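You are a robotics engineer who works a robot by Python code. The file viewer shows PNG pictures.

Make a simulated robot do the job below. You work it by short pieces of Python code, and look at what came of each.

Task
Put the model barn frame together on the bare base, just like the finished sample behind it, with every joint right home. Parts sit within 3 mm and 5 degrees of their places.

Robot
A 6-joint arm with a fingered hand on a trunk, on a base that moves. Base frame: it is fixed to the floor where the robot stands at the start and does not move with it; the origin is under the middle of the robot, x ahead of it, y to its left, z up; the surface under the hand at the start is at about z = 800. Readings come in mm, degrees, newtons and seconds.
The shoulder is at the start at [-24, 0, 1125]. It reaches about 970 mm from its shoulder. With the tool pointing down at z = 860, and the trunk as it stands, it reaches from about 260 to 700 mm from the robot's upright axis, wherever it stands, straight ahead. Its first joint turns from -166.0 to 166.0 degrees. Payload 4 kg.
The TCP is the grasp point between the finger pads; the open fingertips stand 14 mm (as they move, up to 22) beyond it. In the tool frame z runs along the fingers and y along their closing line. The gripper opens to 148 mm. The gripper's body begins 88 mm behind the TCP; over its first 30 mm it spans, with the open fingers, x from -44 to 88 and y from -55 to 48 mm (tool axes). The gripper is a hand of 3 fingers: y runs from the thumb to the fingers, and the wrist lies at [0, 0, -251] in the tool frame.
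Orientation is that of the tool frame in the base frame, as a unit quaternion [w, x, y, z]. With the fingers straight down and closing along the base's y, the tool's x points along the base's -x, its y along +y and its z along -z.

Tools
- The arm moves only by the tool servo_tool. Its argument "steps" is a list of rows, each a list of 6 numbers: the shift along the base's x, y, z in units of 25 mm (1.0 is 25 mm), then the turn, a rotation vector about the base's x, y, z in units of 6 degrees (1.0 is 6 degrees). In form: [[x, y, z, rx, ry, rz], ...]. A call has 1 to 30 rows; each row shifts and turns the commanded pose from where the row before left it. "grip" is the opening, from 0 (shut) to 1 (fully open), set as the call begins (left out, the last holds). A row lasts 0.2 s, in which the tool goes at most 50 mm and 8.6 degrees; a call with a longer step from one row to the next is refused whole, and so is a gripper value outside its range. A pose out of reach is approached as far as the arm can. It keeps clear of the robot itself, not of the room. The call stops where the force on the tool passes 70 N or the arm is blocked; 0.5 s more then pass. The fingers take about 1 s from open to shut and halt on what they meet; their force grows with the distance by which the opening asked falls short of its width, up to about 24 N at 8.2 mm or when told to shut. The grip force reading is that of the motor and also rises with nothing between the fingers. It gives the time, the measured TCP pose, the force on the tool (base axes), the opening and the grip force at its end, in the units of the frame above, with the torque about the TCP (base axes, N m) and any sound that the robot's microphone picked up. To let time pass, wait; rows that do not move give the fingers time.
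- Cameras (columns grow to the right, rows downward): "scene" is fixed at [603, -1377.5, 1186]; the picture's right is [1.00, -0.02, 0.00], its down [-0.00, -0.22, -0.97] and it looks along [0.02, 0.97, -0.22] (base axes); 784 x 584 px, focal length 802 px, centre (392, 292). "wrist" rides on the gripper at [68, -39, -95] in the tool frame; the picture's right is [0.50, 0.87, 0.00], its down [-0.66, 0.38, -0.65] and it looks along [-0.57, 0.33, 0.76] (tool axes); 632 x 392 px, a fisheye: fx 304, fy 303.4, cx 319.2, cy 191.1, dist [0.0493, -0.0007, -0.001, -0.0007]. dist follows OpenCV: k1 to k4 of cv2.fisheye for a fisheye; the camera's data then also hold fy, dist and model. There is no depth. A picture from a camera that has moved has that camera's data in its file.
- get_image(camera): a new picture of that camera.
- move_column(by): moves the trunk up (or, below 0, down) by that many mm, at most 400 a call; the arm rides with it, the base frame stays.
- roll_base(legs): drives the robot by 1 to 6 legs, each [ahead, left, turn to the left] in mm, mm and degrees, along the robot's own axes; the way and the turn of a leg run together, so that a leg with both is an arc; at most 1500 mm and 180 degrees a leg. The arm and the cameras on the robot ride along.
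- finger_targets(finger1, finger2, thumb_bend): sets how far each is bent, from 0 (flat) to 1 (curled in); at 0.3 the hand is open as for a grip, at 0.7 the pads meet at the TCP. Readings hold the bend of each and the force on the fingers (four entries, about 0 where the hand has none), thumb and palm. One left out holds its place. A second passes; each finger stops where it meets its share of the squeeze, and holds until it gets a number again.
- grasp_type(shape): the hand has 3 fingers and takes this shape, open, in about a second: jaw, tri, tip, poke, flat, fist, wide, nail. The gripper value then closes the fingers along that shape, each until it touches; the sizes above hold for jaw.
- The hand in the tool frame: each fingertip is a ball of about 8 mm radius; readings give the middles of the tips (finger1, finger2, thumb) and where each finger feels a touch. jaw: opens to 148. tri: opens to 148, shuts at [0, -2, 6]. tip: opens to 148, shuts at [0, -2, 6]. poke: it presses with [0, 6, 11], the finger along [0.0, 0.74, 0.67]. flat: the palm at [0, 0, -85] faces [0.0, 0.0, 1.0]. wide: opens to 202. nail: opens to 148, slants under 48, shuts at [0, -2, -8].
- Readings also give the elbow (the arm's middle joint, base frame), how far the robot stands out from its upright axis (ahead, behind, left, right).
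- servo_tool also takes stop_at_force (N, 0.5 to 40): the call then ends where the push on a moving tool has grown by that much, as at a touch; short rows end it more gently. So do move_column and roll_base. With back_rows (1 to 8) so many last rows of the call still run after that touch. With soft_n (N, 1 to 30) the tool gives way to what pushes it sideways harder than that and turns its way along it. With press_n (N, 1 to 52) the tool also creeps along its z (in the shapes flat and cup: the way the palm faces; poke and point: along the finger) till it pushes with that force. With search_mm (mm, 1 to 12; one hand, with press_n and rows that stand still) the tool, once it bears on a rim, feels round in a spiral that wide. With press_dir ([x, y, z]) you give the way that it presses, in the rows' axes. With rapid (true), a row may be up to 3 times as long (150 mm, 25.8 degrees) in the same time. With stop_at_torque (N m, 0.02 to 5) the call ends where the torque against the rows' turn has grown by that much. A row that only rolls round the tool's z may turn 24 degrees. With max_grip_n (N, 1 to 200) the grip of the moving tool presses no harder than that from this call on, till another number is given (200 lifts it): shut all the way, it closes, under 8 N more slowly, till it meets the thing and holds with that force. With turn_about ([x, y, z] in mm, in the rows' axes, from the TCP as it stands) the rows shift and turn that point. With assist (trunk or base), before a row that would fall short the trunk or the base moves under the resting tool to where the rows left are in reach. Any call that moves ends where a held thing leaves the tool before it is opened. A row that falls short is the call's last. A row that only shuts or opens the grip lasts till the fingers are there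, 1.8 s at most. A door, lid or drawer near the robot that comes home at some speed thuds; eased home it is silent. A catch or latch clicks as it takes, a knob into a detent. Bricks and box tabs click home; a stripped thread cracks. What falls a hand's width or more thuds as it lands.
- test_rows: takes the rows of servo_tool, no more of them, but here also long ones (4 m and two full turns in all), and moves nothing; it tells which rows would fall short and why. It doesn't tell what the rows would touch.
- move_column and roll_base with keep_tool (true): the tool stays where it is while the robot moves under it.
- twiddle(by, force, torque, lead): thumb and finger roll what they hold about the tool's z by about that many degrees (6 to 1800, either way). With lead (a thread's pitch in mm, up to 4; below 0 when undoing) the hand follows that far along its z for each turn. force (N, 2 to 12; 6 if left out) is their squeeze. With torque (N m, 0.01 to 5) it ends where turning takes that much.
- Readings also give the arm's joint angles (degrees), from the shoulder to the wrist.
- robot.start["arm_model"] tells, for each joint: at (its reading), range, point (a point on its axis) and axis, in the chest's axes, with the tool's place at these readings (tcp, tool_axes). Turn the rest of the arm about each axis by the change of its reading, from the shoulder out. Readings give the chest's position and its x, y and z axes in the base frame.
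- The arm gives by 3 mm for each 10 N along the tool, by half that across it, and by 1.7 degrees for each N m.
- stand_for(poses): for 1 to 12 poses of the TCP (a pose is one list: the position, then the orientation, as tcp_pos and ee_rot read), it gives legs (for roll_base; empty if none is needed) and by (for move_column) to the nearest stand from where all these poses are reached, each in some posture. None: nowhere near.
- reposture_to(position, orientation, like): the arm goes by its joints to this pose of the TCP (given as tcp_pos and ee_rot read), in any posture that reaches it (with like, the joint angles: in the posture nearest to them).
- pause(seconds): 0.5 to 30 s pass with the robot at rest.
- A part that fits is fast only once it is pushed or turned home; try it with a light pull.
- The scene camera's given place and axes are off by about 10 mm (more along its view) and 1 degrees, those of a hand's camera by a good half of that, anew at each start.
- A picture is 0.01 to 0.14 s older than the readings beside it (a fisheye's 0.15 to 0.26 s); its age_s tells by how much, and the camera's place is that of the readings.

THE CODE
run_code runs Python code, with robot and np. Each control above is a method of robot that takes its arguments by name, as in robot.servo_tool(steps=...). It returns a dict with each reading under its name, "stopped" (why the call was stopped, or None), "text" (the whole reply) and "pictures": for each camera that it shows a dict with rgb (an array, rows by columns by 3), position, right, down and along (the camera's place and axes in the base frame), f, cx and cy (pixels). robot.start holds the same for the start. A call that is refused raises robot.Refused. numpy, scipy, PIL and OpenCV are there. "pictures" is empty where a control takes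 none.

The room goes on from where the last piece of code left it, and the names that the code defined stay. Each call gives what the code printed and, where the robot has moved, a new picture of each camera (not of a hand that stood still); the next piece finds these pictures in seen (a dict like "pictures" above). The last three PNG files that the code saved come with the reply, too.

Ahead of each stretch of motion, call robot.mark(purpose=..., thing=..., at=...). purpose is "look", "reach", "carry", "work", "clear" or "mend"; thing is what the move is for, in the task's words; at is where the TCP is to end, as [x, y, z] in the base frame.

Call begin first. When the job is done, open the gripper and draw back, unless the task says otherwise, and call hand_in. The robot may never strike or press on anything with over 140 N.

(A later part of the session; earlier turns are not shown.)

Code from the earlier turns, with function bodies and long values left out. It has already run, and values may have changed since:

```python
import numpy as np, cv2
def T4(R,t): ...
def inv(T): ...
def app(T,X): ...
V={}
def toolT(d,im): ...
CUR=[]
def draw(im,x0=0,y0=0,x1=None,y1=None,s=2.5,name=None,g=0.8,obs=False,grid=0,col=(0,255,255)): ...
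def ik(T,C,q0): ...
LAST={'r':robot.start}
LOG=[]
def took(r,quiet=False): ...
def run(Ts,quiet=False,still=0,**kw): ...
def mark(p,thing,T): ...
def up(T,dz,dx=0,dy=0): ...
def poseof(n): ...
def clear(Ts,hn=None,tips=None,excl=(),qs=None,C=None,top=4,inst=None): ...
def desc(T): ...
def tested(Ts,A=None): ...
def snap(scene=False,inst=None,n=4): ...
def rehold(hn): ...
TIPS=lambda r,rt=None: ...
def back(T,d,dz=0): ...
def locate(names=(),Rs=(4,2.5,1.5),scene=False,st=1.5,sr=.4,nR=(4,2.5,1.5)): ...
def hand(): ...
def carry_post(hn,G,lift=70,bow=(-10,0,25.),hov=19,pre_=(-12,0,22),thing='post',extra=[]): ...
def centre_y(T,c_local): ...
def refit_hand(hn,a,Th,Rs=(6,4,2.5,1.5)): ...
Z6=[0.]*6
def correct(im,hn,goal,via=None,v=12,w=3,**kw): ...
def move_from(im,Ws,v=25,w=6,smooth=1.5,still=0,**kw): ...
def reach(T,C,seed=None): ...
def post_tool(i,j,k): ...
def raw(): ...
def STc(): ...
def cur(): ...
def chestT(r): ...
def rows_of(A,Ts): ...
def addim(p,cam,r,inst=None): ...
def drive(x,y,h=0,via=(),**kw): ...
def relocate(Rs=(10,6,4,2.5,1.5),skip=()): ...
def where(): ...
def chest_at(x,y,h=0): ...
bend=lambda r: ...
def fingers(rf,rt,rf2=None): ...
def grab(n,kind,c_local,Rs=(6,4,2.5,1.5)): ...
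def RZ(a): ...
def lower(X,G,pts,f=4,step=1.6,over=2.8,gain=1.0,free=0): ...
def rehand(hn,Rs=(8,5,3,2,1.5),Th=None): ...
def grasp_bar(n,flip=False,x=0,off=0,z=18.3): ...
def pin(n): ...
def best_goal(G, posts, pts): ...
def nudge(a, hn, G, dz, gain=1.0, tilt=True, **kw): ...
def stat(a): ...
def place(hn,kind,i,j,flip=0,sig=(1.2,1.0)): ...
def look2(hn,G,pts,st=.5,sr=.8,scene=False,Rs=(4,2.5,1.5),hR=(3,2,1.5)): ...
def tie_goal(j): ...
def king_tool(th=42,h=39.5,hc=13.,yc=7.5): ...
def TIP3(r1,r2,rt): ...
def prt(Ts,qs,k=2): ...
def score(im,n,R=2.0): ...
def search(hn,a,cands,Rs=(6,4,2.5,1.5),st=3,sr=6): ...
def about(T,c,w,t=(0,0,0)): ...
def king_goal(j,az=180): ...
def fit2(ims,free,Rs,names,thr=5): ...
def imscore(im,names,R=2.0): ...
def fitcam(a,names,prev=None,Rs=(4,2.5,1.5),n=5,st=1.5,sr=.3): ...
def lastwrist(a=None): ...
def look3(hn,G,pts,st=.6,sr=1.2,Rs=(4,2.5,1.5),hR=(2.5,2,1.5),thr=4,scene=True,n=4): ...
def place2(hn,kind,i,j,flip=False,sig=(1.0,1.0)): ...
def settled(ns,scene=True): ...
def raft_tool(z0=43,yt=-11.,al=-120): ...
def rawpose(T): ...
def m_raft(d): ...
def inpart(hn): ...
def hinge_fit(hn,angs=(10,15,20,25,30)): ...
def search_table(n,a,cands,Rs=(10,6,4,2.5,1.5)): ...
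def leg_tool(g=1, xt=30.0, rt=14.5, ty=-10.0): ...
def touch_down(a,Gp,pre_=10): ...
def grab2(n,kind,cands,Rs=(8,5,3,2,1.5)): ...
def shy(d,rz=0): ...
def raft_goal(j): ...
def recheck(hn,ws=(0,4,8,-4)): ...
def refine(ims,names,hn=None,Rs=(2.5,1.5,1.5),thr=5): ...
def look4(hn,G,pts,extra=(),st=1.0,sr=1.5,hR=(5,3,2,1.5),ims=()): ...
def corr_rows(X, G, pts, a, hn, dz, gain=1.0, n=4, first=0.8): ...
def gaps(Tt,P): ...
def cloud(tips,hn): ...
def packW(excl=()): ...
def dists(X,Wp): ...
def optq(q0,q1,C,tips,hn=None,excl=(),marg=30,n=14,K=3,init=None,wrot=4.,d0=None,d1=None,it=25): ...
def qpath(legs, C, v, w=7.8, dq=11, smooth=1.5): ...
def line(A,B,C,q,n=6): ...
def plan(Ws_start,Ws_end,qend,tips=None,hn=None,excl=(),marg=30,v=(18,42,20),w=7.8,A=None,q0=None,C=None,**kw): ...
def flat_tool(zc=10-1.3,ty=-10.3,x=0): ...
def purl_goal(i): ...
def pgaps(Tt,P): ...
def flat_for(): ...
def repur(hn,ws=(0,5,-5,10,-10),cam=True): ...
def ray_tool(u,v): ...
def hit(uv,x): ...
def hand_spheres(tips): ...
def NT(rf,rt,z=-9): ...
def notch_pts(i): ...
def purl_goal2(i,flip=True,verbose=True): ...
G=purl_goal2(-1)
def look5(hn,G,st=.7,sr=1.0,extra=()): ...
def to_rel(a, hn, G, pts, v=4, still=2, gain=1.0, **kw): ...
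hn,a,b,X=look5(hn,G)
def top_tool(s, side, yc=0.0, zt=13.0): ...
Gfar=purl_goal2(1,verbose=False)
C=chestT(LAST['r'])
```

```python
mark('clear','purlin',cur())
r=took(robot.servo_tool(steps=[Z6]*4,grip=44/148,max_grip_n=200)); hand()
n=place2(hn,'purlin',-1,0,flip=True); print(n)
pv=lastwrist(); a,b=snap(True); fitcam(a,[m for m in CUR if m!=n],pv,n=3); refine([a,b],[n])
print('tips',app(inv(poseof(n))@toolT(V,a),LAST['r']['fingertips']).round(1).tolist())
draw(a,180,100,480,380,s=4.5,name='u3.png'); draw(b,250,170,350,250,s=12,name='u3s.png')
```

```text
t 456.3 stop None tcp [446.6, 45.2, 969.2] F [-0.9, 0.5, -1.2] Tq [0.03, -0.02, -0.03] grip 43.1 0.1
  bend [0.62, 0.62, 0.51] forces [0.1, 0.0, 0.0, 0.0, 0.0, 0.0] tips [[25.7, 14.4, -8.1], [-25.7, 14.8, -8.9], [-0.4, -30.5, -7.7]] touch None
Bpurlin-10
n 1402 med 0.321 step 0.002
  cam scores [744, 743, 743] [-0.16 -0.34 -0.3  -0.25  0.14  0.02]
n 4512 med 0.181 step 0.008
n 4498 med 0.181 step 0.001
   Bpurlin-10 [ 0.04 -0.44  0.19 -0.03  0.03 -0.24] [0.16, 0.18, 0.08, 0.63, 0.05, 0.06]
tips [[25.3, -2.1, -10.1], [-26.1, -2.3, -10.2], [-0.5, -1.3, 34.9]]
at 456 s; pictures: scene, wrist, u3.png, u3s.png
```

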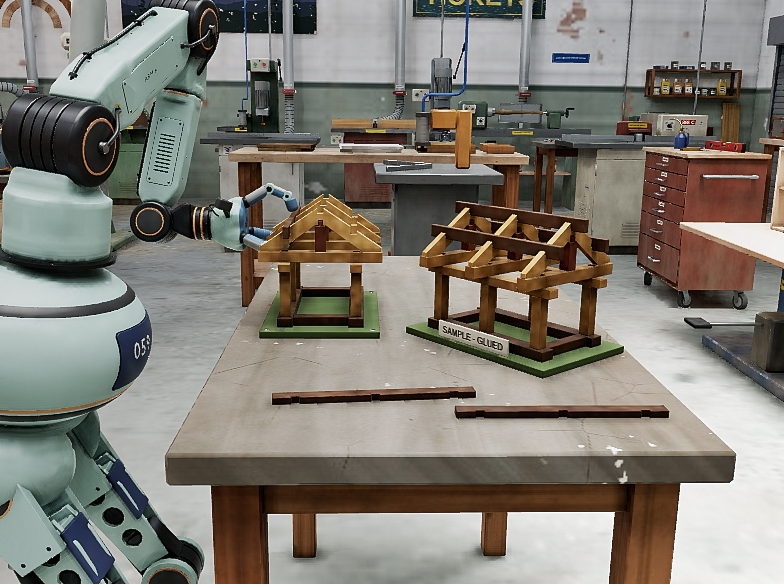

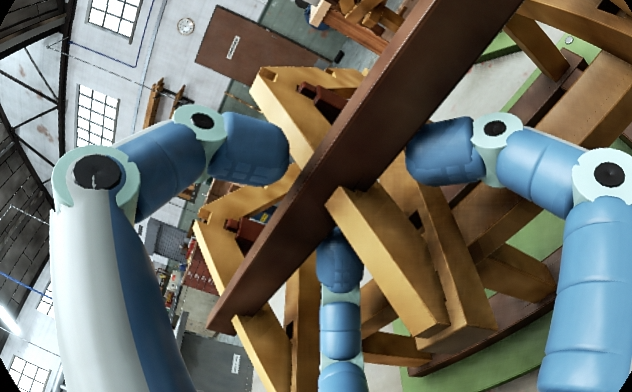

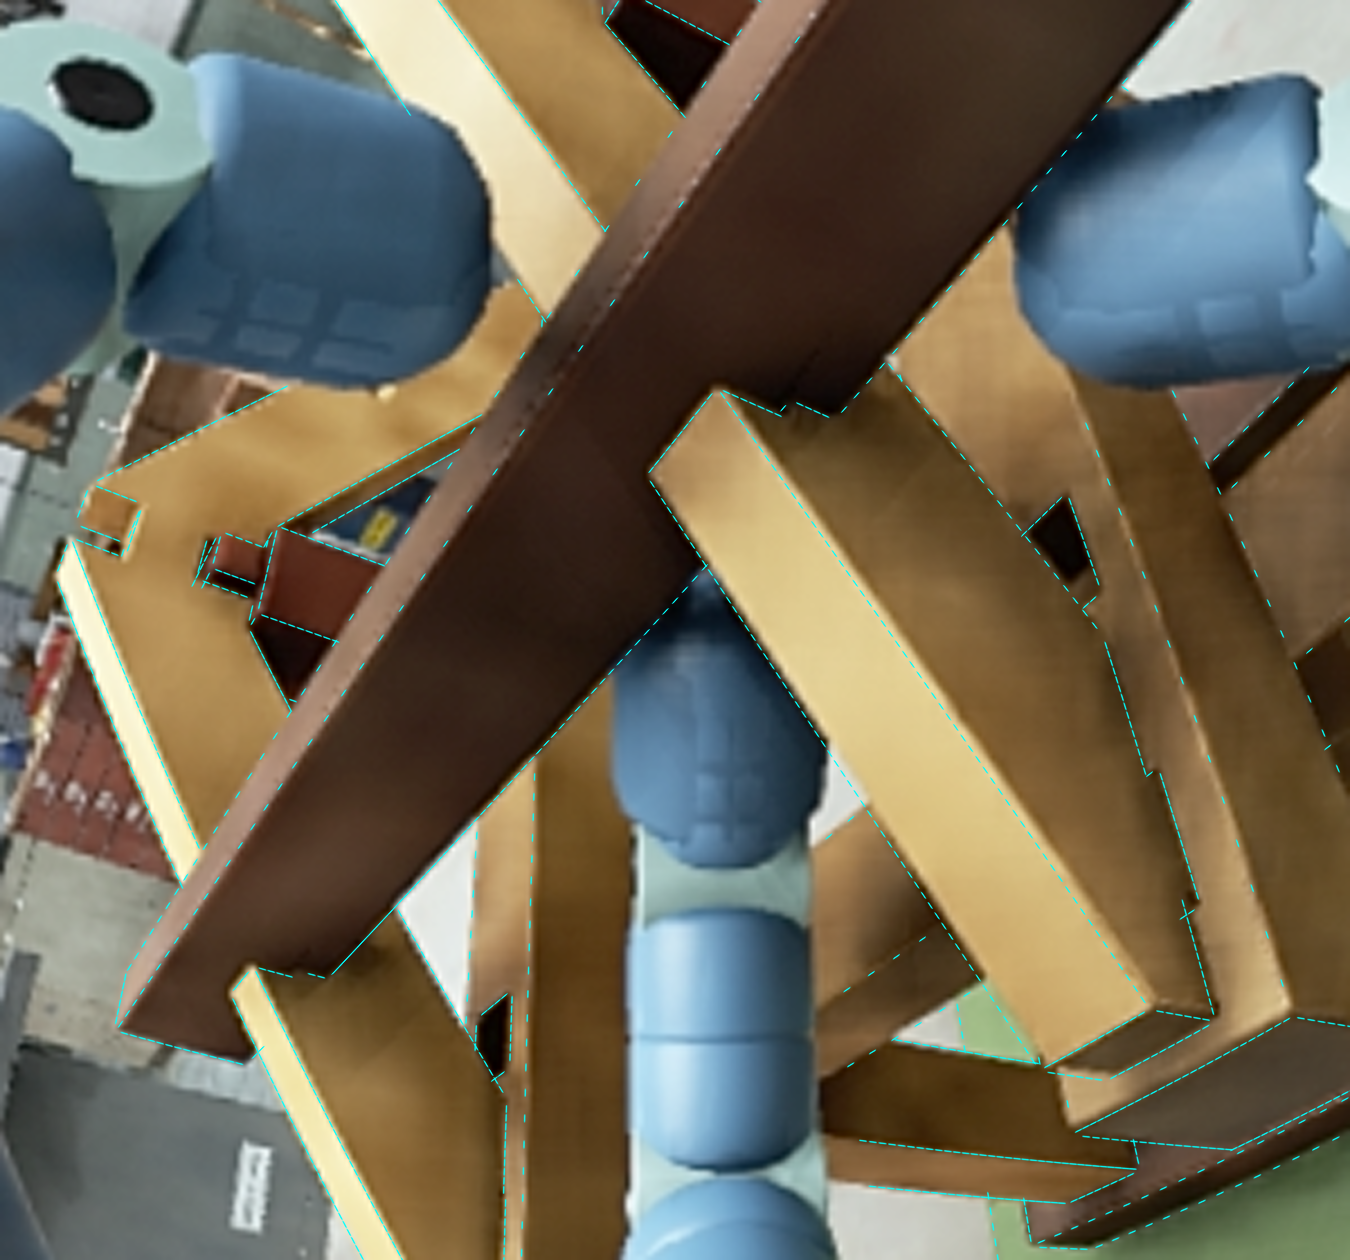

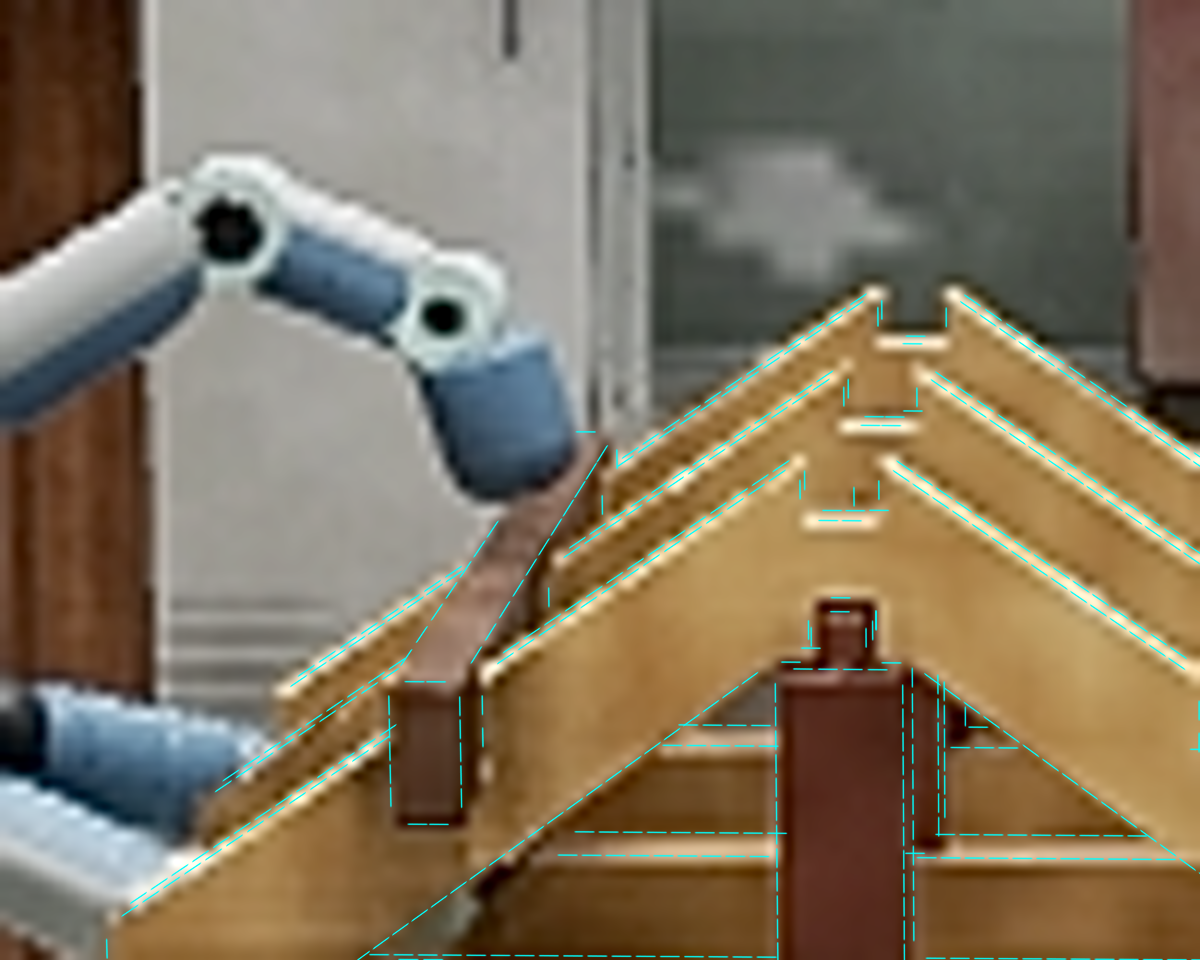

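```python
import inspect
print(n, CUR)
where()
```

```text
Bpurlin-10 ['base', 'smp', 'Spost-1-1', 'Spost-10', 'Spost-11', 'Spost1-1', 'Spost10', 'Spost11', 'Splate-10', 'Splate10', 'Stie0-1', 'Stie00', 'Stie01', 'Sking0-1', 'Sking00', 'Sking01', 'Sraft0-1', 'Sraft00', 'Sraft01', 'Spurlin-10', 'Spurlin00', 'Spurlin10', 'Bpost1-1', 'Bpost11', 'Bpost10', 'Bpost-1-1', 'Bpost-10', 'Bpost-11', 'Bplate-10', 'Bplate10', 'Btie0-1', 'Btie00', 'Btie01', 'Bking0-1', 'Bking00', 'Bking01', 'U1', 'U2', 'Bpurlin-10', 'Braft01', 'Braft00', 'Braft0-1']
at 456 s; pictures: none, as the robot has not moved
```

```python
A=cur(); C=chestT(LAST['r']); P=poseof('Bpurlin-10'); print(desc(P)); pgaps(A,P)
Tg=P@top_tool(-52.5,+1,1.0,14.); print('grip',desc(Tg))
print('tips in part',app(inv(P)@Tg,TIPS(23,23)).round(1).tolist())
qg,e=ik(Tg,C,np.array([-50,17,0,115,-8,44,54.])); print(qg.round(),e)
for rf,rt in((23,23),(21,23),(19,13)):
    clear([up(Tg,d) for d in (30,20,10,5,0)],tips=TIPS(rf,rt),top=6)
W1=up(A,-2,-30); Th=up(Tg,38); 
Ts,qs,c=plan(W1,[up(Tg,60),Th],qg,marg=25,v=(12,42,20))
print(len(Ts)); print(np.array([t[:3,3] for t in Ts]).round().tolist())
print(tested(Ts) if 0 else '')
```

```text
[440.49  45.38 964.61] rot [  0.    -0.05 -88.49]
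  tips [[25.5, -1.7, -10.5], [-25.9, -2.0, -10.6], [-0.3, -1.1, 34.6]] gaps [2.5 2.6] 6.6
grip [438.1   97.85 984.87] rot [125.56 128.91   0.  ]
tips in part [[-72.4, 10.5, 14.3], [-32.6, 10.5, 14.3], [-52.5, -24.0, 14.3]]
[-50.  16.   0. 115.  -9.  44.  55.] 2.6365524105993927e-13
  clear: Bpurlin-10-f12 -4.0 @4, Braft00-f21 2.8 @4, Braft01-f11 3.0 @4, Bking00-f21 20.2 @4, Bking01-f11 20.4 @4, Btie00-f22 35.6 @4
  clear: Bpurlin-10-f12 -5.0 @4, Braft00-f21 4.2 @4, Braft01-f11 4.4 @4, Bking00-f21 21.6 @4, Bking01-f11 21.9 @4, Btie00-f22 36.5 @4
  clear: Bpurlin-10-f22 -6.0 @4, Braft00-f21 5.7 @4, Braft01-f11 5.9 @4, Bking00-f21 23.1 @4, Bking01-f11 23.5 @4, Btie00-f22 37.4 @4
  cost 20760 ends 10.6 30.0
  rows 29 min [ -86.   12.    0.  108. -102.   50.   14.] max [-51.  54.   0. 141.  -8. 101.  54.] end [-51.  13.   0. 113.  -8.  50.  54.]
  clear: Btie00-f12 11.2 @0, Braft00-f12 11.7 @0, Bplate-10-f21 15.8 @0, Bpurlin-10-f12 15.9 @0, Braft01-f11 23.5 @26, Bpost-10-f12 24.4 @0
29
[[443.0, 46.0, 968.0], [433.0, 46.0, 968.0], [422.0, 46.0, 968.0], [415.0, 44.0, 974.0], [410.0, 41.0, 984.0], [405.0, 39.0, 992.0], [399.0, 37.0, 997.0], [395.0, 36.0, 1001.0], [392.0, 36.0, 1003.0], [390.0, 38.0, 1005.0], [390.0, 40.0, 1007.0], [393.0, 43.0, 1008.0], [396.0, 46.0, 1010.0], [400.0, 49.0, 1012.0], [405.0, 52.0, 1014.0], [410.0, 55.0, 1017.0], [414.0, 58.0, 1020.0], [417.0, 61.0, 1022.0], [419.0, 64.0, 1025.0], [420.0, 68.0, 1027.0], [420.0, 72.0, 1029.0], [421.0, 76.0, 1031.0], [421.0, 81.0, 1033.0], [423.0, 85.0, 1035.0], [426.0, 89.0, 1038.0], [431.0, 93.0, 1040.0], [436.0, 97.0, 1041.0], [438.0, 98.0, 1030.0], [438.0, 98.0, 1023.0]]
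at 456 s; pictures: none, as the robot has not moved
```

```python
for rf,rt in((23,23),(21,24),(19,25),(17,26)):
  for zt in (13,14.5):
    yc=rf/2-16; Tg=P@top_tool(-52.5,+1,yc,zt); print(rf,rt,zt,app(inv(P)@Tg,TIPS(rf,rt)).round(1).tolist())
    clear([up(Tg,d) for d in (30,20,10,5,0)],tips=TIPS(rf,rt),top=4)
S,lab=hand_spheres(TIPS(21,24)); print([(l,s.round(1).tolist()) for l,s in zip(lab,S)][:18])
```

```text
23 23 13 [[-72.4, 16.0, 13.3], [-32.6, 16.0, 13.3], [-52.5, -18.5, 13.3]]
  clear: Braft00-f21 0.7 @4, Braft01-f11 1.1 @4, Bpurlin-10-f12 1.5 @4, Bking00-f21 14.9 @4
23 23 14.5 [[-72.4, 16.0, 14.8], [-32.6, 16.0, 14.8], [-52.5, -18.5, 14.8]]
  clear: Braft00-f21 1.3 @4, Bpurlin-10-f12 1.5 @4, Braft01-f11 1.6 @4, Bking00-f21 15.4 @4
21 24 13 [[-70.7, 16.0, 13.3], [-34.3, 16.0, 13.3], [-52.5, -18.5, 13.3]]
  clear: Bpurlin-10-f12 1.5 @4, Braft00-f21 2.1 @4, Braft01-f11 2.4 @4, Bking00-f21 15.6 @4
21 24 14.5 [[-70.7, 16.0, 14.8], [-34.3, 16.0, 14.8], [-52.5, -18.5, 14.8]]
  clear: Bpurlin-10-f12 1.5 @4, Braft00-f21 2.5 @4, Braft01-f11 2.9 @4, Bking00-f21 16.0 @4
19 25 13 [[-69.0, 16.0, 13.3], [-36.0, 16.0, 13.3], [-52.5, -18.5, 13.3]]
  clear: Bpurlin-10-f12 1.5 @4, Braft00-f21 3.5 @4, Braft01-f11 3.9 @4, Bking00-f21 16.4 @4
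19 25 14.5 [[-69.0, 16.0, 14.8], [-36.0, 16.0, 14.8], [-52.5, -18.5, 14.8]]
  clear: Bpurlin-10-f12 1.5 @4, Braft00-f21 3.9 @4, Braft01-f11 4.2 @4, Bking00-f21 16.8 @4
17 26 13 [[-67.2, 16.0, 13.3], [-37.8, 16.0, 13.3], [-52.5, -18.5, 13.3]]
  clear: Bpurlin-10-f12 1.5 @4, Braft00-f21 4.7 @4, Braft01-f11 4.8 @4, Bking00-f21 17.3 @4
17 26 14.5 [[-67.2, 16.0, 14.8], [-37.8, 16.0, 14.8], [-52.5, -18.5, 14.8]]
  clear: Bpurlin-10-f12 1.5 @4, Braft00-f21 5.3 @4, Braft01-f11 5.6 @4, Bking00-f21 17.7 @4
[('f10', [36.7, 21.2, -71.6, 10.0]), ('f10', [40.1, 23.2, -54.3, 10.0]), ('f10', [43.6, 25.2, -36.4, 10.0]), ('f11', [39.8, 23.0, -26.4, 9.5]), ('f11', [36.0, 20.8, -16.3, 9.5]), ('f11', [32.0, 18.5, -6.0, 9.5]), ('f12', [27.5, 15.9, -2.0, 9.5]), ('f12', [22.9, 13.2, 1.9, 9.5]), ('f12', [18.2, 10.5, 6.0, 9.5]), ('f20', [-36.7, 21.2, -71.6, 10.0]), ('f20', [-40.1, 23.2, -54.3, 10.0]), ('f20', [-43.6, 25.2, -36.4, 10.0]), ('f21', [-39.8, 23.0, -26.4, 9.5]), ('f21', [-36.0, 20.8, -16.3, 9.5]), ('f21', [-32.0, 18.5, -6.0, 9.5]), ('f22', [-27.5, 15.9, -2.0, 9.5]), ('f22', [-22.9, 13.2, 1.9, 9.5]), ('f22', [-18.2, 10.5, 6.0, 9.5])]
at 456 s; pictures: none, as the robot has not moved
```

```python
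Tg=P@top_tool(-52.5,+1,-6.,14.); qg,e=ik(Tg,C,qg); Th=up(Tg,34)
Ts,qs,c=plan(up(A,-1.5,-30),[up(Tg,56),Th],qg,marg=25,v=(12,42,20))
assert c>8
mark('reach','purlin',Tg)
r=run(Ts,still=1); where()
r=fingers(20,25)
a,b=snap(True); print(desc(inv(Th)@toolT(V,a)))
```

```text
cost 20891 ends 10.9 24.1
  rows 29 min [ -86.   12.    0.  111. -102.   49.   14.] max [-50.  54.   0. 141.  -8. 101.  54.] end [-50.  14.   0. 113.  -8.  49.  54.]
  clear: Btie00-f12 11.5 @0, Braft00-f12 11.6 @0, Bpurlin-10-f12 15.8 @0, Bplate-10-f21 16.3 @0, Braft01-f11 16.3 @26, Bpost-10-f12 24.8 @0
t 458.2 stop None tcp [393.9, 36.6, 1002.0] F [0.6, 0.0, 0.1] Tq [0.0, 0.0, 0.04] grip 43.1 0.1
t 459.5 stop None tcp [394.3, 36.8, 1002.0] F [0.3, 0.4, 0.3] Tq [0.05, -0.02, 0.01] grip 13.6 0.1
  bend [0.68, 0.67, 0.61] forces [0.0, 0.1, 0.0, 0.1, 0.1, 0.1] tips [[14.0, 7.3, 2.6], [-13.8, 8.5, 1.9], [-0.3, -16.6, -4.4]] touch None
[-59.75 -51.95  17.49] rot [  -3.85 -101.88 -105.87]
at 459 s; pictures: scene, wrist
```

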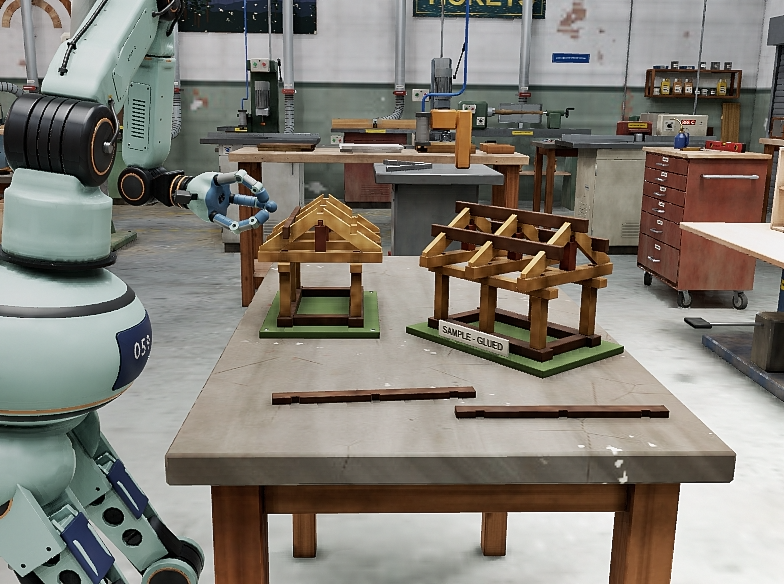

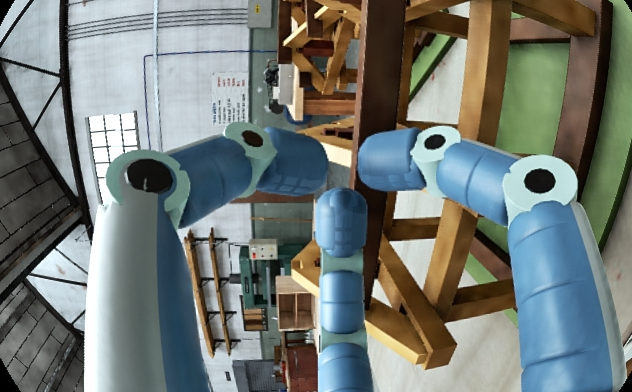

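```python
print(LAST['r']['text'][:1500]); print(LAST['r']['joint angles']); print(qs.round().astype(int).tolist())
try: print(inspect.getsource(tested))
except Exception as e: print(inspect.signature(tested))
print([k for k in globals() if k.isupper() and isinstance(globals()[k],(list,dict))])
```

```text
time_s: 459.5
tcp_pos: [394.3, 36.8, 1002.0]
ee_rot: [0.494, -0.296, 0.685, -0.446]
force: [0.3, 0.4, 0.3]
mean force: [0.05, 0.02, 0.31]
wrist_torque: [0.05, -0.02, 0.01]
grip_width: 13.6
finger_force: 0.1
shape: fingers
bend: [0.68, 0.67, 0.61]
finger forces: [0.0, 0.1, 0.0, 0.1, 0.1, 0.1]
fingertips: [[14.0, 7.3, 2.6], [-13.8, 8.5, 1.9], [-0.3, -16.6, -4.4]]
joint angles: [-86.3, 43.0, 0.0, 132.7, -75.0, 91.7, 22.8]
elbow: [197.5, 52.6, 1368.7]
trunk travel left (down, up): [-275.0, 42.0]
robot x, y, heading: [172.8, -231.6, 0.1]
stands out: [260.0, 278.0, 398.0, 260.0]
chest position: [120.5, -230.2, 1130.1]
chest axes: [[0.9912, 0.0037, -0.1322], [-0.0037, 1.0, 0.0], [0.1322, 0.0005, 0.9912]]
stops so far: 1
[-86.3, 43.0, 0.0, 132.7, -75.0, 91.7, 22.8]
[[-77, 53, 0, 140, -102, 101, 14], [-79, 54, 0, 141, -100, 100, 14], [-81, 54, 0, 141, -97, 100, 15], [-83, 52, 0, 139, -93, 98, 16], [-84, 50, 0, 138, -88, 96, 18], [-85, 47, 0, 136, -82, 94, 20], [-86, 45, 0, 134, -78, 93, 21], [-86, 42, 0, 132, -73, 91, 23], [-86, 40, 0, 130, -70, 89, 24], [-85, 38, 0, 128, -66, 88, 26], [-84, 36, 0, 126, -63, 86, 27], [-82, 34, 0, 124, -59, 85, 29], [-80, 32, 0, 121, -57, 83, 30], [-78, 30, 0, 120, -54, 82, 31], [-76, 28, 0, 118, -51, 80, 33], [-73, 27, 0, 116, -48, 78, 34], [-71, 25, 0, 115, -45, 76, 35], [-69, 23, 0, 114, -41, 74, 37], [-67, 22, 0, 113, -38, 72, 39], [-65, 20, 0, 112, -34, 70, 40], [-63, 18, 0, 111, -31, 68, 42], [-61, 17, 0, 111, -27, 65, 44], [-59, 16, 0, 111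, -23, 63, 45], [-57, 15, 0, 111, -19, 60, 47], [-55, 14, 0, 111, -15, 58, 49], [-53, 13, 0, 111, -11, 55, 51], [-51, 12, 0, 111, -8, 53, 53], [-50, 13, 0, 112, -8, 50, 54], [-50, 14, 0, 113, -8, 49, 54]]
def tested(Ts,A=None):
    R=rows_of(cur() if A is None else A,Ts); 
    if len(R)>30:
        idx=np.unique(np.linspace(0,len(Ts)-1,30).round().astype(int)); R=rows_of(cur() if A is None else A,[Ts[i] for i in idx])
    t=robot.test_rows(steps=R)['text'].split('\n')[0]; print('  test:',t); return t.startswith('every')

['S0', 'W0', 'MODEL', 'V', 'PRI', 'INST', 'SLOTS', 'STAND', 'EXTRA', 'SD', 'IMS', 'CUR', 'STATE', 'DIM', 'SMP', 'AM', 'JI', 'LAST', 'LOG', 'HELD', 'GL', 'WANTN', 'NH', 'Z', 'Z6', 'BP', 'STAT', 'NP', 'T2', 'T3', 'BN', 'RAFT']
at 459 s; pictures: none, as the robot has not moved
```

```python
print(type(LOG[-2])); 
x=LOG[-2]
print(x['text'][:1200] if isinstance(x,dict) and 'text' in x else x)
print(robot.test_rows(steps=rows_of(cur(),Ts[8:]))['text'][:1200])
```

```text
<class 'dict'>
time_s: 458.2
tcp_pos: [393.9, 36.6, 1002.0]
ee_rot: [0.494, -0.295, 0.686, -0.445]
force: [0.6, 0.0, 0.1]
wrist_torque: [0.0, 0.0, 0.04]
grip_width: 43.1
finger_force: 0.1
shape: nail
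bend: [0.62, 0.62, 0.51]
finger forces: [0.1, 0.0, 0.1, 0.1, 0.1, 0.1]
fingertips: [[25.7, 14.4, -8.1], [-25.7, 14.8, -8.9], [-0.4, -30.5, -7.7]]
joint angles: [-86.4, 42.9, 0.0, 132.7, -74.9, 91.7, 22.9]
elbow: [197.5, 52.6, 1368.7]
out of reach, approached as far as the arm can: row 9 (row 9: the arm would meet the robot's body; short by 4.0 mm and 8.0 degrees)
joints allow a turn about the tool's z of: [150.0, -190.0]
trunk travel left (down, up): [-275.0, 42.0]
robot x, y, heading: [172.8, -231.6, 0.1]
stands out: [260.0, 278.0, 398.0, 260.0]
chest position: [120.4, -230.3, 1130.1]
chest axes: [[0.9912, 0.0037, -0.1322], [-0.0037, 1.0, 0.0001], [0.1322, 0.0004, 0.9912]]
stops so far: 1
would fall short: row 1, 2, 3, 4, 5, 6, 7, 8, 9, 10, 11, 12, 13, 14, 15, 16, 17, 18, 19, 20, 21 (row 1: the arm would meet the robot's body; short by 5.0 mm and 10.0 degrees; another posture of the arm reaches the last pose; with assist the robot looks for a place from which the rows are in reach)
fingertips at the last pose, as now bent (base frame): [[452.0, 112.0, 1016.0], [453.0, 84.0, 1016.0], [427.0, 98.0, 1022.0]]
at 459 s; pictures: scene, wrist
```

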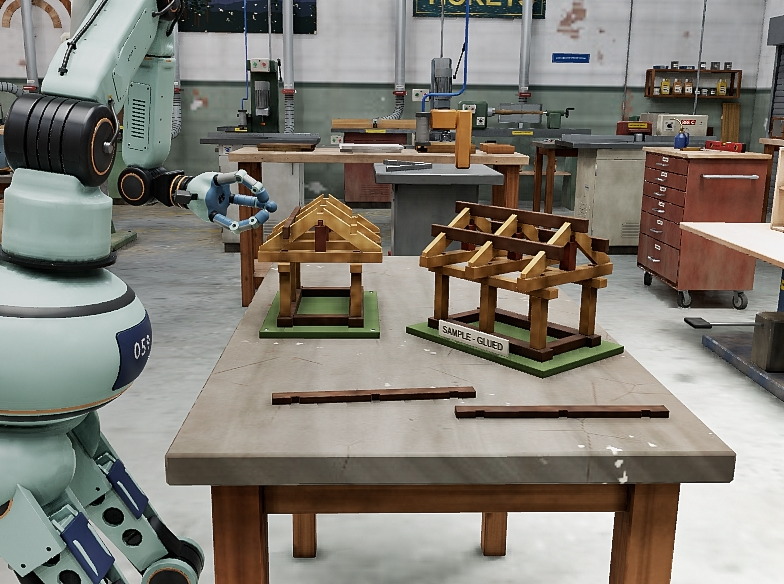

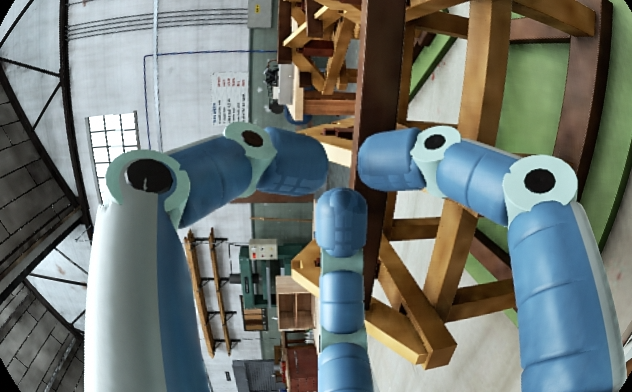

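```python
C=chestT(LAST['r']); q0=np.array(LAST['r']['joint angles']); A=cur()
L3=line(up(Tg,56),Th,C,qg); q1=L3[0]; print(q0,q1.round())
ss=np.linspace(0,1,41)
for name,bulge in [('straight',np.zeros(7)),('j1+8',np.array([8,0,0,0,0,0,0])),('j2+6',np.array([0,6,0,0,0,0,0])),('j4-8',np.array([0,0,0,-8,0,0,0])),('j1+8 j4-5',np.array([8,0,0,-5,0,0,0]))]:
    L2=q0+(q1-q0)*ss[:,None]+np.sin(np.pi*ss)[:,None]*bulge
    print(name); Ts,qs=qpath([L2,L3],C,(42,20)); clear(Ts,tips=TIPS(30,30),qs=qs,C=C); tested(Ts)
```

```text
[-86.3  43.    0.  132.7 -75.   91.7  22.8] [-50.  12.   0. 111.  -7.  53.  53.]
straight
  rows 22 min [-86.  12.   0. 111. -74.  49.  23.] max [-50.  42.   0. 132.  -8.  91.  54.] end [-50.  14.   0. 113.  -8.  49.  54.]
  clear: Bpurlin-10-f21 -0.3 @9, Braft00-f12 3.3 @13, Btie00-f12 5.5 @12, Braft01-f11 14.6 @21
  test: every row is in reach
j1+8
  rows 22 min [-85.  12.   0. 112. -74.  49.  23.] max [-50.  42.   0. 132.  -8.  91.  54.] end [-50.  14.   0. 113.  -8.  49.  54.]
  clear: Braft00-f11 -11.5 @14, Bpurlin-10-f22 -11.4 @12, Braft0-1-f22 -4.9 @9, Btie0-1-f12 -1.5 @8
  test: every row is in reach
j2+6
  rows 22 min [-86.  13.   0. 111. -74.  49.  23.] max [-50.  43.   0. 132.  -8.  91.  54.] end [-50.  14.   0. 113.  -8.  49.  54.]
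  clear: Bpurlin-10-f21 -6.2 @15, Btie00-f12 -5.8 @14, Braft00-f12 -2.8 @14, Braft01-f11 14.6 @21
  test: every row is in reach
j4-8
  rows 22 min [-86.  12.   0. 111. -74.  49.  23.] max [-50.  42.   0. 132.  -8.  91.  54.] end [-50.  14.   0. 113.  -8.  49.  54.]
  clear: Braft00-f12 -4.1 @8, Bpurlin-10-f22 -2.6 @7, Btie00-f11 3.2 @7, Braft01-f11 14.6 @21
  test: every row is in reach
j1+8 j4-5
  rows 22 min [-85.  12.   0. 111. -74.  49.  23.] max [-50.  42.   0. 132.  -8.  91.  54.] end [-50.  14.   0. 113.  -8.  49.  54.]
  clear: Bpurlin-10-f11 -14.1 @14, Braft00-f11 -13.4 @12, Btie00-f10 3.6 @8, Braft0-1-th2 12.9 @9
  test: every row is in reach
at 459 s; pictures: scene, wrist
```

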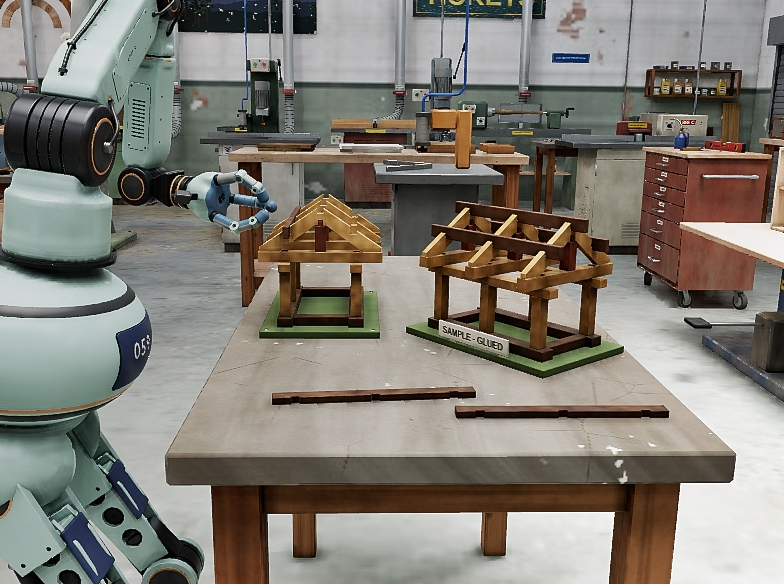

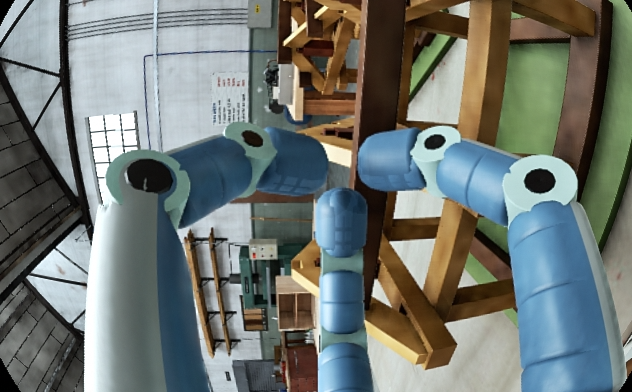

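```python
cand={}
for name,bulge in [('j2-4',[0,-4,0,0,0,0,0]),('j2-5 j4-3',[0,-5,0,-3,0,0,0]),('j6+8',[0,0,0,0,0,8,0]),('j5-8',[0,0,0,0,-8,0,0]),('j5-8 j2-2',[0,-2,0,0,-8,0,0]),('j1-2 j2-2 j5-6',[-2,-2,0,0,-6,0,0])]:
    L2=q0+(q1-q0)*ss[:,None]+np.sin(np.pi*ss)[:,None]*np.array(bulge)
    print(name); Ts,qs=qpath([L2,L3],C,(42,20)); clear(Ts,tips=TIPS(25,25),qs=qs,C=C); tested(Ts); cand[name]=(Ts,qs); print(np.array([t[:3,3] for t in Ts[::3]]).round().astype(int).tolist())
```

```text
j2-4
  rows 22 min [-86.  12.   0. 112. -74.  49.  23.] max [-50.  42.   0. 132.  -8.  91.  54.] end [-50.  14.   0. 113.  -8.  49.  54.]
  clear: Bpurlin-10-f22 10.2 @6, Braft01-f11 17.2 @21, Braft00-f21 17.3 @21, Btie00-f11 23.3 @10
  test: would fall short: row 2, 3, 4, 5, 6, 7, 8, 9, 10, 11 (row 2: the arm would meet the robot's body; short by 10.0 mm and 7.0 degrees; another posture of the arm reaches the last pose; with assist the robot looks for a place from which the rows are in reach)
[[397, 32, 1001], [403, 4, 1000], [400, -8, 996], [395, -4, 993], [395, 17, 995], [406, 49, 1006], [432, 86, 1029], [445, 98, 1019]]
j2-5 j4-3
  rows 22 min [-86.  12.   0. 111. -74.  49.  23.] max [-50.  42.   0. 132.  -8.  91.  54.] end [-50.  14.   0. 113.  -8.  49.  54.]
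  clear: Bpurlin-10-f22 13.3 @4, Braft01-f11 17.2 @21, Braft00-f21 17.3 @21, Btie00-f11 24.9 @6
  test: would fall short: row 2, 3, 4, 5, 6, 7, 8, 9, 10, 11, 12, 13, 14, 15, 16 (row 2: the arm would meet the robot's body; short by 8.0 mm and 7.0 degrees; another posture of the arm reaches the last pose; with assist the robot looks for a place from which the rows are in reach)
[[397, 33, 1001], [405, 16, 1003], [406, 10, 1003], [405, 17, 1004], [406, 34, 1008], [414, 60, 1016], [434, 88, 1032], [445, 98, 1019]]
j6+8
  rows 22 min [-86.  12.   0. 111. -74.  49.  23.] max [-50.  42.   0. 132.  -8.  91.  54.] end [-50.  14.   0. 113.  -8.  49.  54.]
  clear: Bpurlin-10-f12 12.8 @17, Braft01-f11 17.2 @21, Braft00-f21 17.3 @21, Btie00-f11 25.8 @12
  test: every row is in reach
[[397, 31, 1002], [403, -7, 1007], [398, -30, 1005], [389, -30, 998], [386, -7, 993], [399, 35, 1001], [430, 82, 1026], [445, 98, 1019]]
j5-8
  rows 22 min [-86.  12.   0. 111. -74.  49.  23.] max [-50.  42.   0. 132.  -8.  91.  54.] end [-50.  14.   0. 113.  -8.  49.  54.]
  clear: Bpurlin-10-f22 -8.7 @10, Braft00-f12 -5.5 @11, Btie00-f11 5.7 @9, Braft01-f11 17.2 @21
  test: every row is in reach
[[398, 33, 1000], [413, 12, 991], [419, 1, 984], [419, 4, 980], [418, 20, 983], [422, 48, 998], [437, 85, 1027], [445, 98, 1019]]
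j5-8 j2-2
  rows 22 min [-86.  12.   0. 111. -74.  49.  23.] max [-50.  42.   0. 132.  -8.  91.  54.] end [-50.  14.   0. 113.  -8.  49.  54.]
  clear: Braft00-f12 1.0 @12, Bpurlin-10-f12 1.2 @15, Btie00-f11 15.6 @8, Braft01-f11 17.2 @21
  test: every row is in reach
[[398, 33, 1000], [414, 15, 997], [421, 5, 993], [422, 6, 991], [421, 21, 993], [423, 49, 1004], [437, 85, 1029], [445, 98, 1019]]
j1-2 j2-2 j5-6
  rows 22 min [-86.  12.   0. 111. -74.  49.  23.] max [-50.  42.   0. 132.  -8.  91.  54.] end [-50.  14.   0. 113.  -8.  49.  54.]
  clear: Bpurlin-10-f22 2.1 @9, Braft00-f12 7.2 @11, Btie00-f11 14.1 @8, Braft01-f11 17.2 @21
  test: would fall short: row 2, 3, 4, 5, 6, 7, 8, 9, 10, 11, 12, 13, 14, 15, 16, 17, 18, 19 (row 2: the arm would meet the robot's body; short by 8.0 mm and 7.0 degrees; another posture of the arm reaches the last pose; with assist the robot looks for a place from which the rows are in reach)
[[397, 33, 1000], [406, 16, 997], [408, 9, 992], [406, 13, 990], [406, 29, 993], [414, 55, 1004], [434, 87, 1029], [445, 98, 1019]]
at 459 s; pictures: scene, wrist
```

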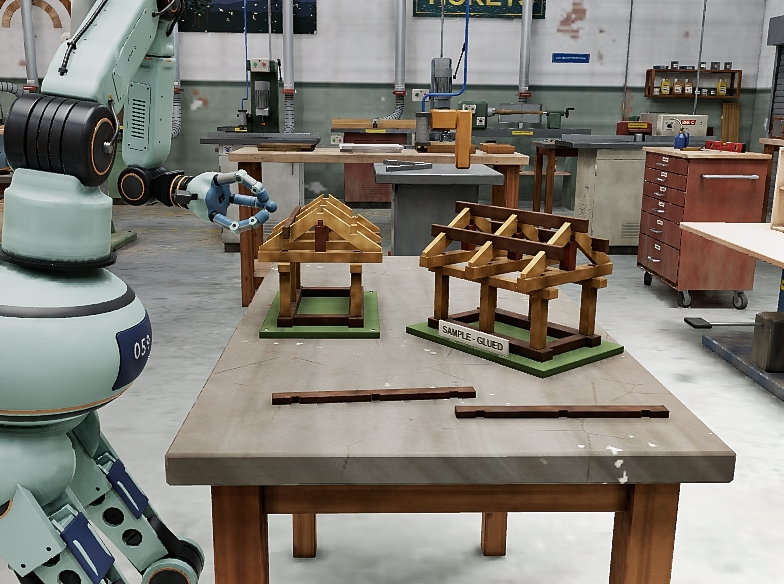

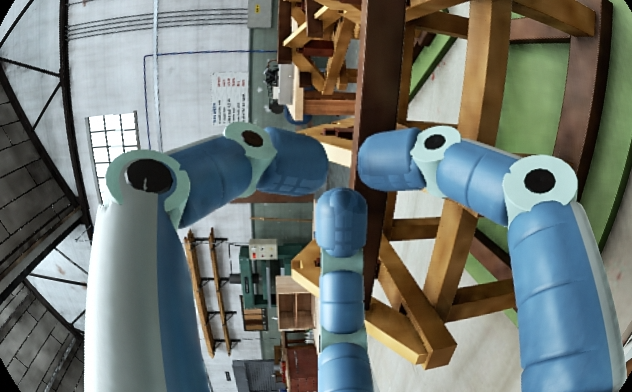

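```python
src=inspect.getsource(optq).replace("3*pen[1:-1],","3*pen[1:-1],30*np.maximum(-((q[1:-1,0]+86.3)+1.05*(q[1:-1,1]-43))+np.minimum(1.5,ss[1:-1]*8),0),")
exec(src)
L2=optq(q0,q1,C,TIPS(25,25),None,(),22)
Ts,qs=qpath([L2,L3],C,(42,20)); clear(Ts,tips=TIPS(25,25),qs=qs,C=C); tested(Ts);  print(np.array([t[:3,3] for t in Ts[::2]]).round().astype(int).tolist())
clear(Ts[:1],tips=TIPS(82,82))
```

```text
cost 13693 ends 19.8 27.7
  rows 22 min [-86.  12.   0. 105. -74.  49.  23.] max [-50.  43.   0. 131.  -8.  92.  54.] end [-50.  14.   0. 113.  -8.  49.  54.]
  clear: Braft01-f11 17.2 @21, Braft00-f21 17.3 @21, Bpurlin-10-f22 19.5 @0, Btie00-f11 24.7 @1
  test: every row is in reach
[[396, 37, 1002], [398, 43, 1007], [399, 49, 1012], [402, 54, 1015], [406, 59, 1019], [412, 65, 1024], [418, 71, 1029], [424, 78, 1034], [430, 86, 1036], [438, 94, 1038], [445, 98, 1025]]
  clear: Bpurlin-10-f22 2.5 @0, Braft01-f22 29.2 @0, Btie00-f12 31.4 @0, Braft00-f12 37.8 @0
at 459 s; pictures: scene, wrist
```

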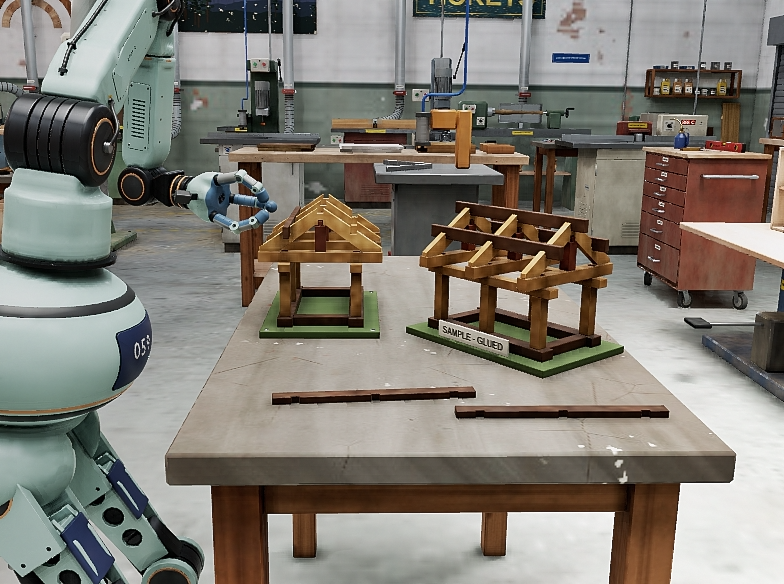

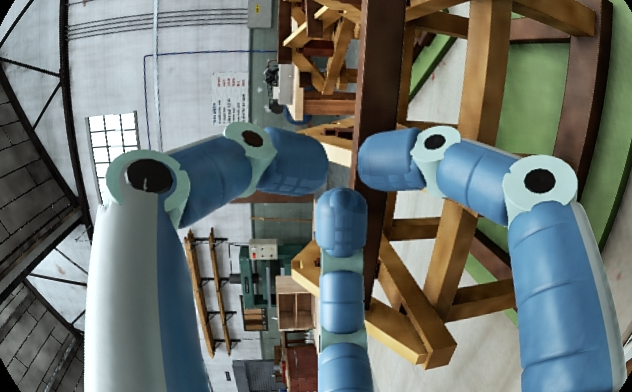

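```python
c=clear(Ts[3:],tips=TIPS(37,37),qs=qs[3:],C=C); c0=clear(Ts[:3],tips=TIPS(37,37))
assert c>6 and c0>8
mark('reach','purlin',Tg)
r=run(Ts,still=1,grip=56/148); hand(); print(desc(inv(Th)@cur()))
if np.linalg.norm((inv(Th)@cur())[:3,3])<4:
    r=fingers(20,25)
    a,b=snap(True); print(desc(inv(Th)@toolT(V,a)))
```

```text
clear: Braft00-f22 10.9 @18, Braft01-f12 10.9 @18, Bpurlin-10-f12 16.8 @9, Btie00-f11 20.4 @0
  clear: Bpurlin-10-f22 15.4 @0, Braft00-f12 17.3 @2, Btie00-f11 19.3 @2, Bpost-10-f12 48.8 @2
t 464.4 stop None tcp [443.1, 96.5, 1018.6] F [-0.1, -0.1, 0.1] Tq [-0.01, -0.01, 0.0] grip 55.5 0.0
  bend [0.57, 0.57, 0.45] forces [0.0, 0.1, 0.0, 0.0, 0.0, 0.0] tips [[30.0, 17.5, -3.9], [-31.3, 19.0, -2.2], [-0.3, -36.3, -3.6]] touch None
[-1.95 -1.18 -0.05] rot [-0.02  0.13  0.36]
t 465.7 stop None tcp [443.2, 96.7, 1018.6] F [-0.1, 1.0, -0.2] Tq [0.03, 0.01, -0.01] grip 24.9 0.1
  bend [0.64, 0.63, 0.6] forces [0.0, 0.0, 0.1, 0.0, 0.0, 0.1] tips [[16.9, 9.7, 4.9], [-17.8, 10.0, 5.8], [-0.3, -26.2, 5.7]] touch None
[-1.75 -1.05 -0.06] rot [-0.02  0.12  0.26]
at 466 s; pictures: scene, wrist
```

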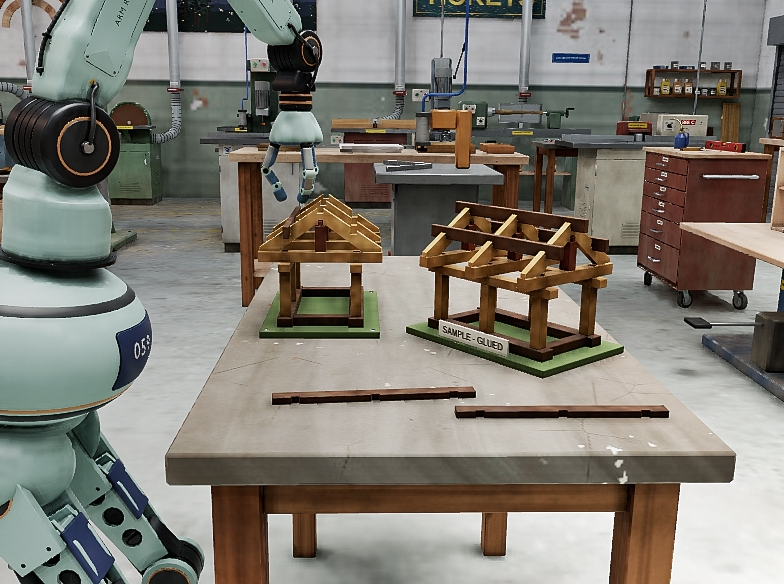

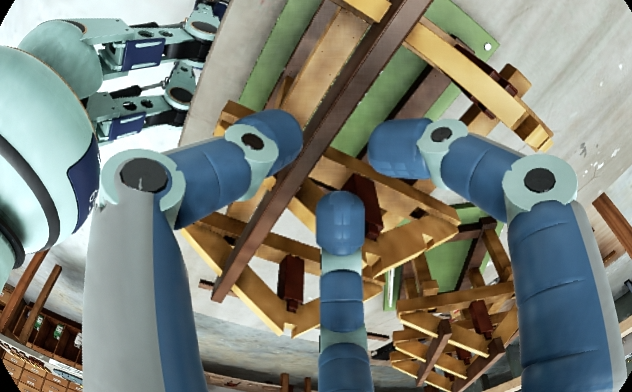

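```python
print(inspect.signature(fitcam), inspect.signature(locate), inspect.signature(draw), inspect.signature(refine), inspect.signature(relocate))
fitcam(a,list(CUR),None,n=4) if 0 else None
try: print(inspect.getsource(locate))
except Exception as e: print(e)
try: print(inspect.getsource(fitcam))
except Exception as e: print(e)
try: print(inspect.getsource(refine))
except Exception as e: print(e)
```

```text
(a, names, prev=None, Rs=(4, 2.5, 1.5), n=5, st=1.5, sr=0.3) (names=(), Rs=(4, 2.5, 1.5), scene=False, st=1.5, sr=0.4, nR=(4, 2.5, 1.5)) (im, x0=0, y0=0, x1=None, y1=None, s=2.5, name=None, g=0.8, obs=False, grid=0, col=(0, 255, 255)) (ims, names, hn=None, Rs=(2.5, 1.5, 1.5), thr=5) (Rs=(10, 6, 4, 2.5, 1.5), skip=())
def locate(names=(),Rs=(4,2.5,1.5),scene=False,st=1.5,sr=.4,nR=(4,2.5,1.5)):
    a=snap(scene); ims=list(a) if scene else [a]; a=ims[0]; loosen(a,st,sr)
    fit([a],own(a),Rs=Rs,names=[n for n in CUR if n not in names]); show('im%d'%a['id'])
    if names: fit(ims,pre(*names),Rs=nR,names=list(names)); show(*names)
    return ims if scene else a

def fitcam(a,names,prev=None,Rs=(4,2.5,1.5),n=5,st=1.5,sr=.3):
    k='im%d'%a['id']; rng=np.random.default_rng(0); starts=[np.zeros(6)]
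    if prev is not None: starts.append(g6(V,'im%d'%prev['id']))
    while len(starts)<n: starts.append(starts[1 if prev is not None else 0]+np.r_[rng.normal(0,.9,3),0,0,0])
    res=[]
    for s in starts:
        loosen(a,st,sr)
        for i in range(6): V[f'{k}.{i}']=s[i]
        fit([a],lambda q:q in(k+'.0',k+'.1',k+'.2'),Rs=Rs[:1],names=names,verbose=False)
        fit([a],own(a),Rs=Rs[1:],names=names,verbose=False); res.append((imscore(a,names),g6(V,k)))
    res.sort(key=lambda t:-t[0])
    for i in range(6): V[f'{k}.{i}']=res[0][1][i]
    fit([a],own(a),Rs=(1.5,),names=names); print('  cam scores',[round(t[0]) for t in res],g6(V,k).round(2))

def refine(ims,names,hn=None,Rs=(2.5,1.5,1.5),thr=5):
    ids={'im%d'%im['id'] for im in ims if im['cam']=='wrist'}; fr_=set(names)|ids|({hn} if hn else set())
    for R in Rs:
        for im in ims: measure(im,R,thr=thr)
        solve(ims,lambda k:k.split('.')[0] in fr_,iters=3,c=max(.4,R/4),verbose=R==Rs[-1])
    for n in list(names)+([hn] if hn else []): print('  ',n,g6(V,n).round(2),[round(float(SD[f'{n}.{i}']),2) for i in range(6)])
at 466 s; pictures: none, as the robot has not moved
```

```python
fitcam(a,list(CUR),None,n=4)
refine([a,b],['Bpurlin-10'])
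P=poseof('Bpurlin-10'); print(desc(P)); Tt=toolT(V,a)
print('tips in part',app(inv(P)@Tt,LAST['r']['fingertips']).round(1).tolist(), desc(inv(P@top_tool(-52.5,+1,-6.,14.))@Tt))
draw(a,100,0,560,392,2.2,'d1.png')
```

```text
n 2172 med 0.293 step 0.001
  cam scores [1189, 1189, 1189, 1186] [ 0.49 -0.85  0.83  0.06  0.09  0.03]
n 5158 med 0.191 step 0.001
n 5159 med 0.191 step 0.002
   Bpurlin-10 [-0.65 -0.35 -0.03 -0.21 -0.09 -0.12] [0.51, 0.09, 0.21, 0.35, 0.11, 0.04]
[440.41  44.69 964.38] rot [  0.23  -0.09 -88.37]
tips in part [[-68.9, 14.2, 48.8], [-34.2, 14.3, 47.8], [-51.9, -21.8, 48.1]] [ -0.49  -1.59 -33.37] rot [0.21 0.09 0.4 ]
at 466 s; pictures: d1.png
```

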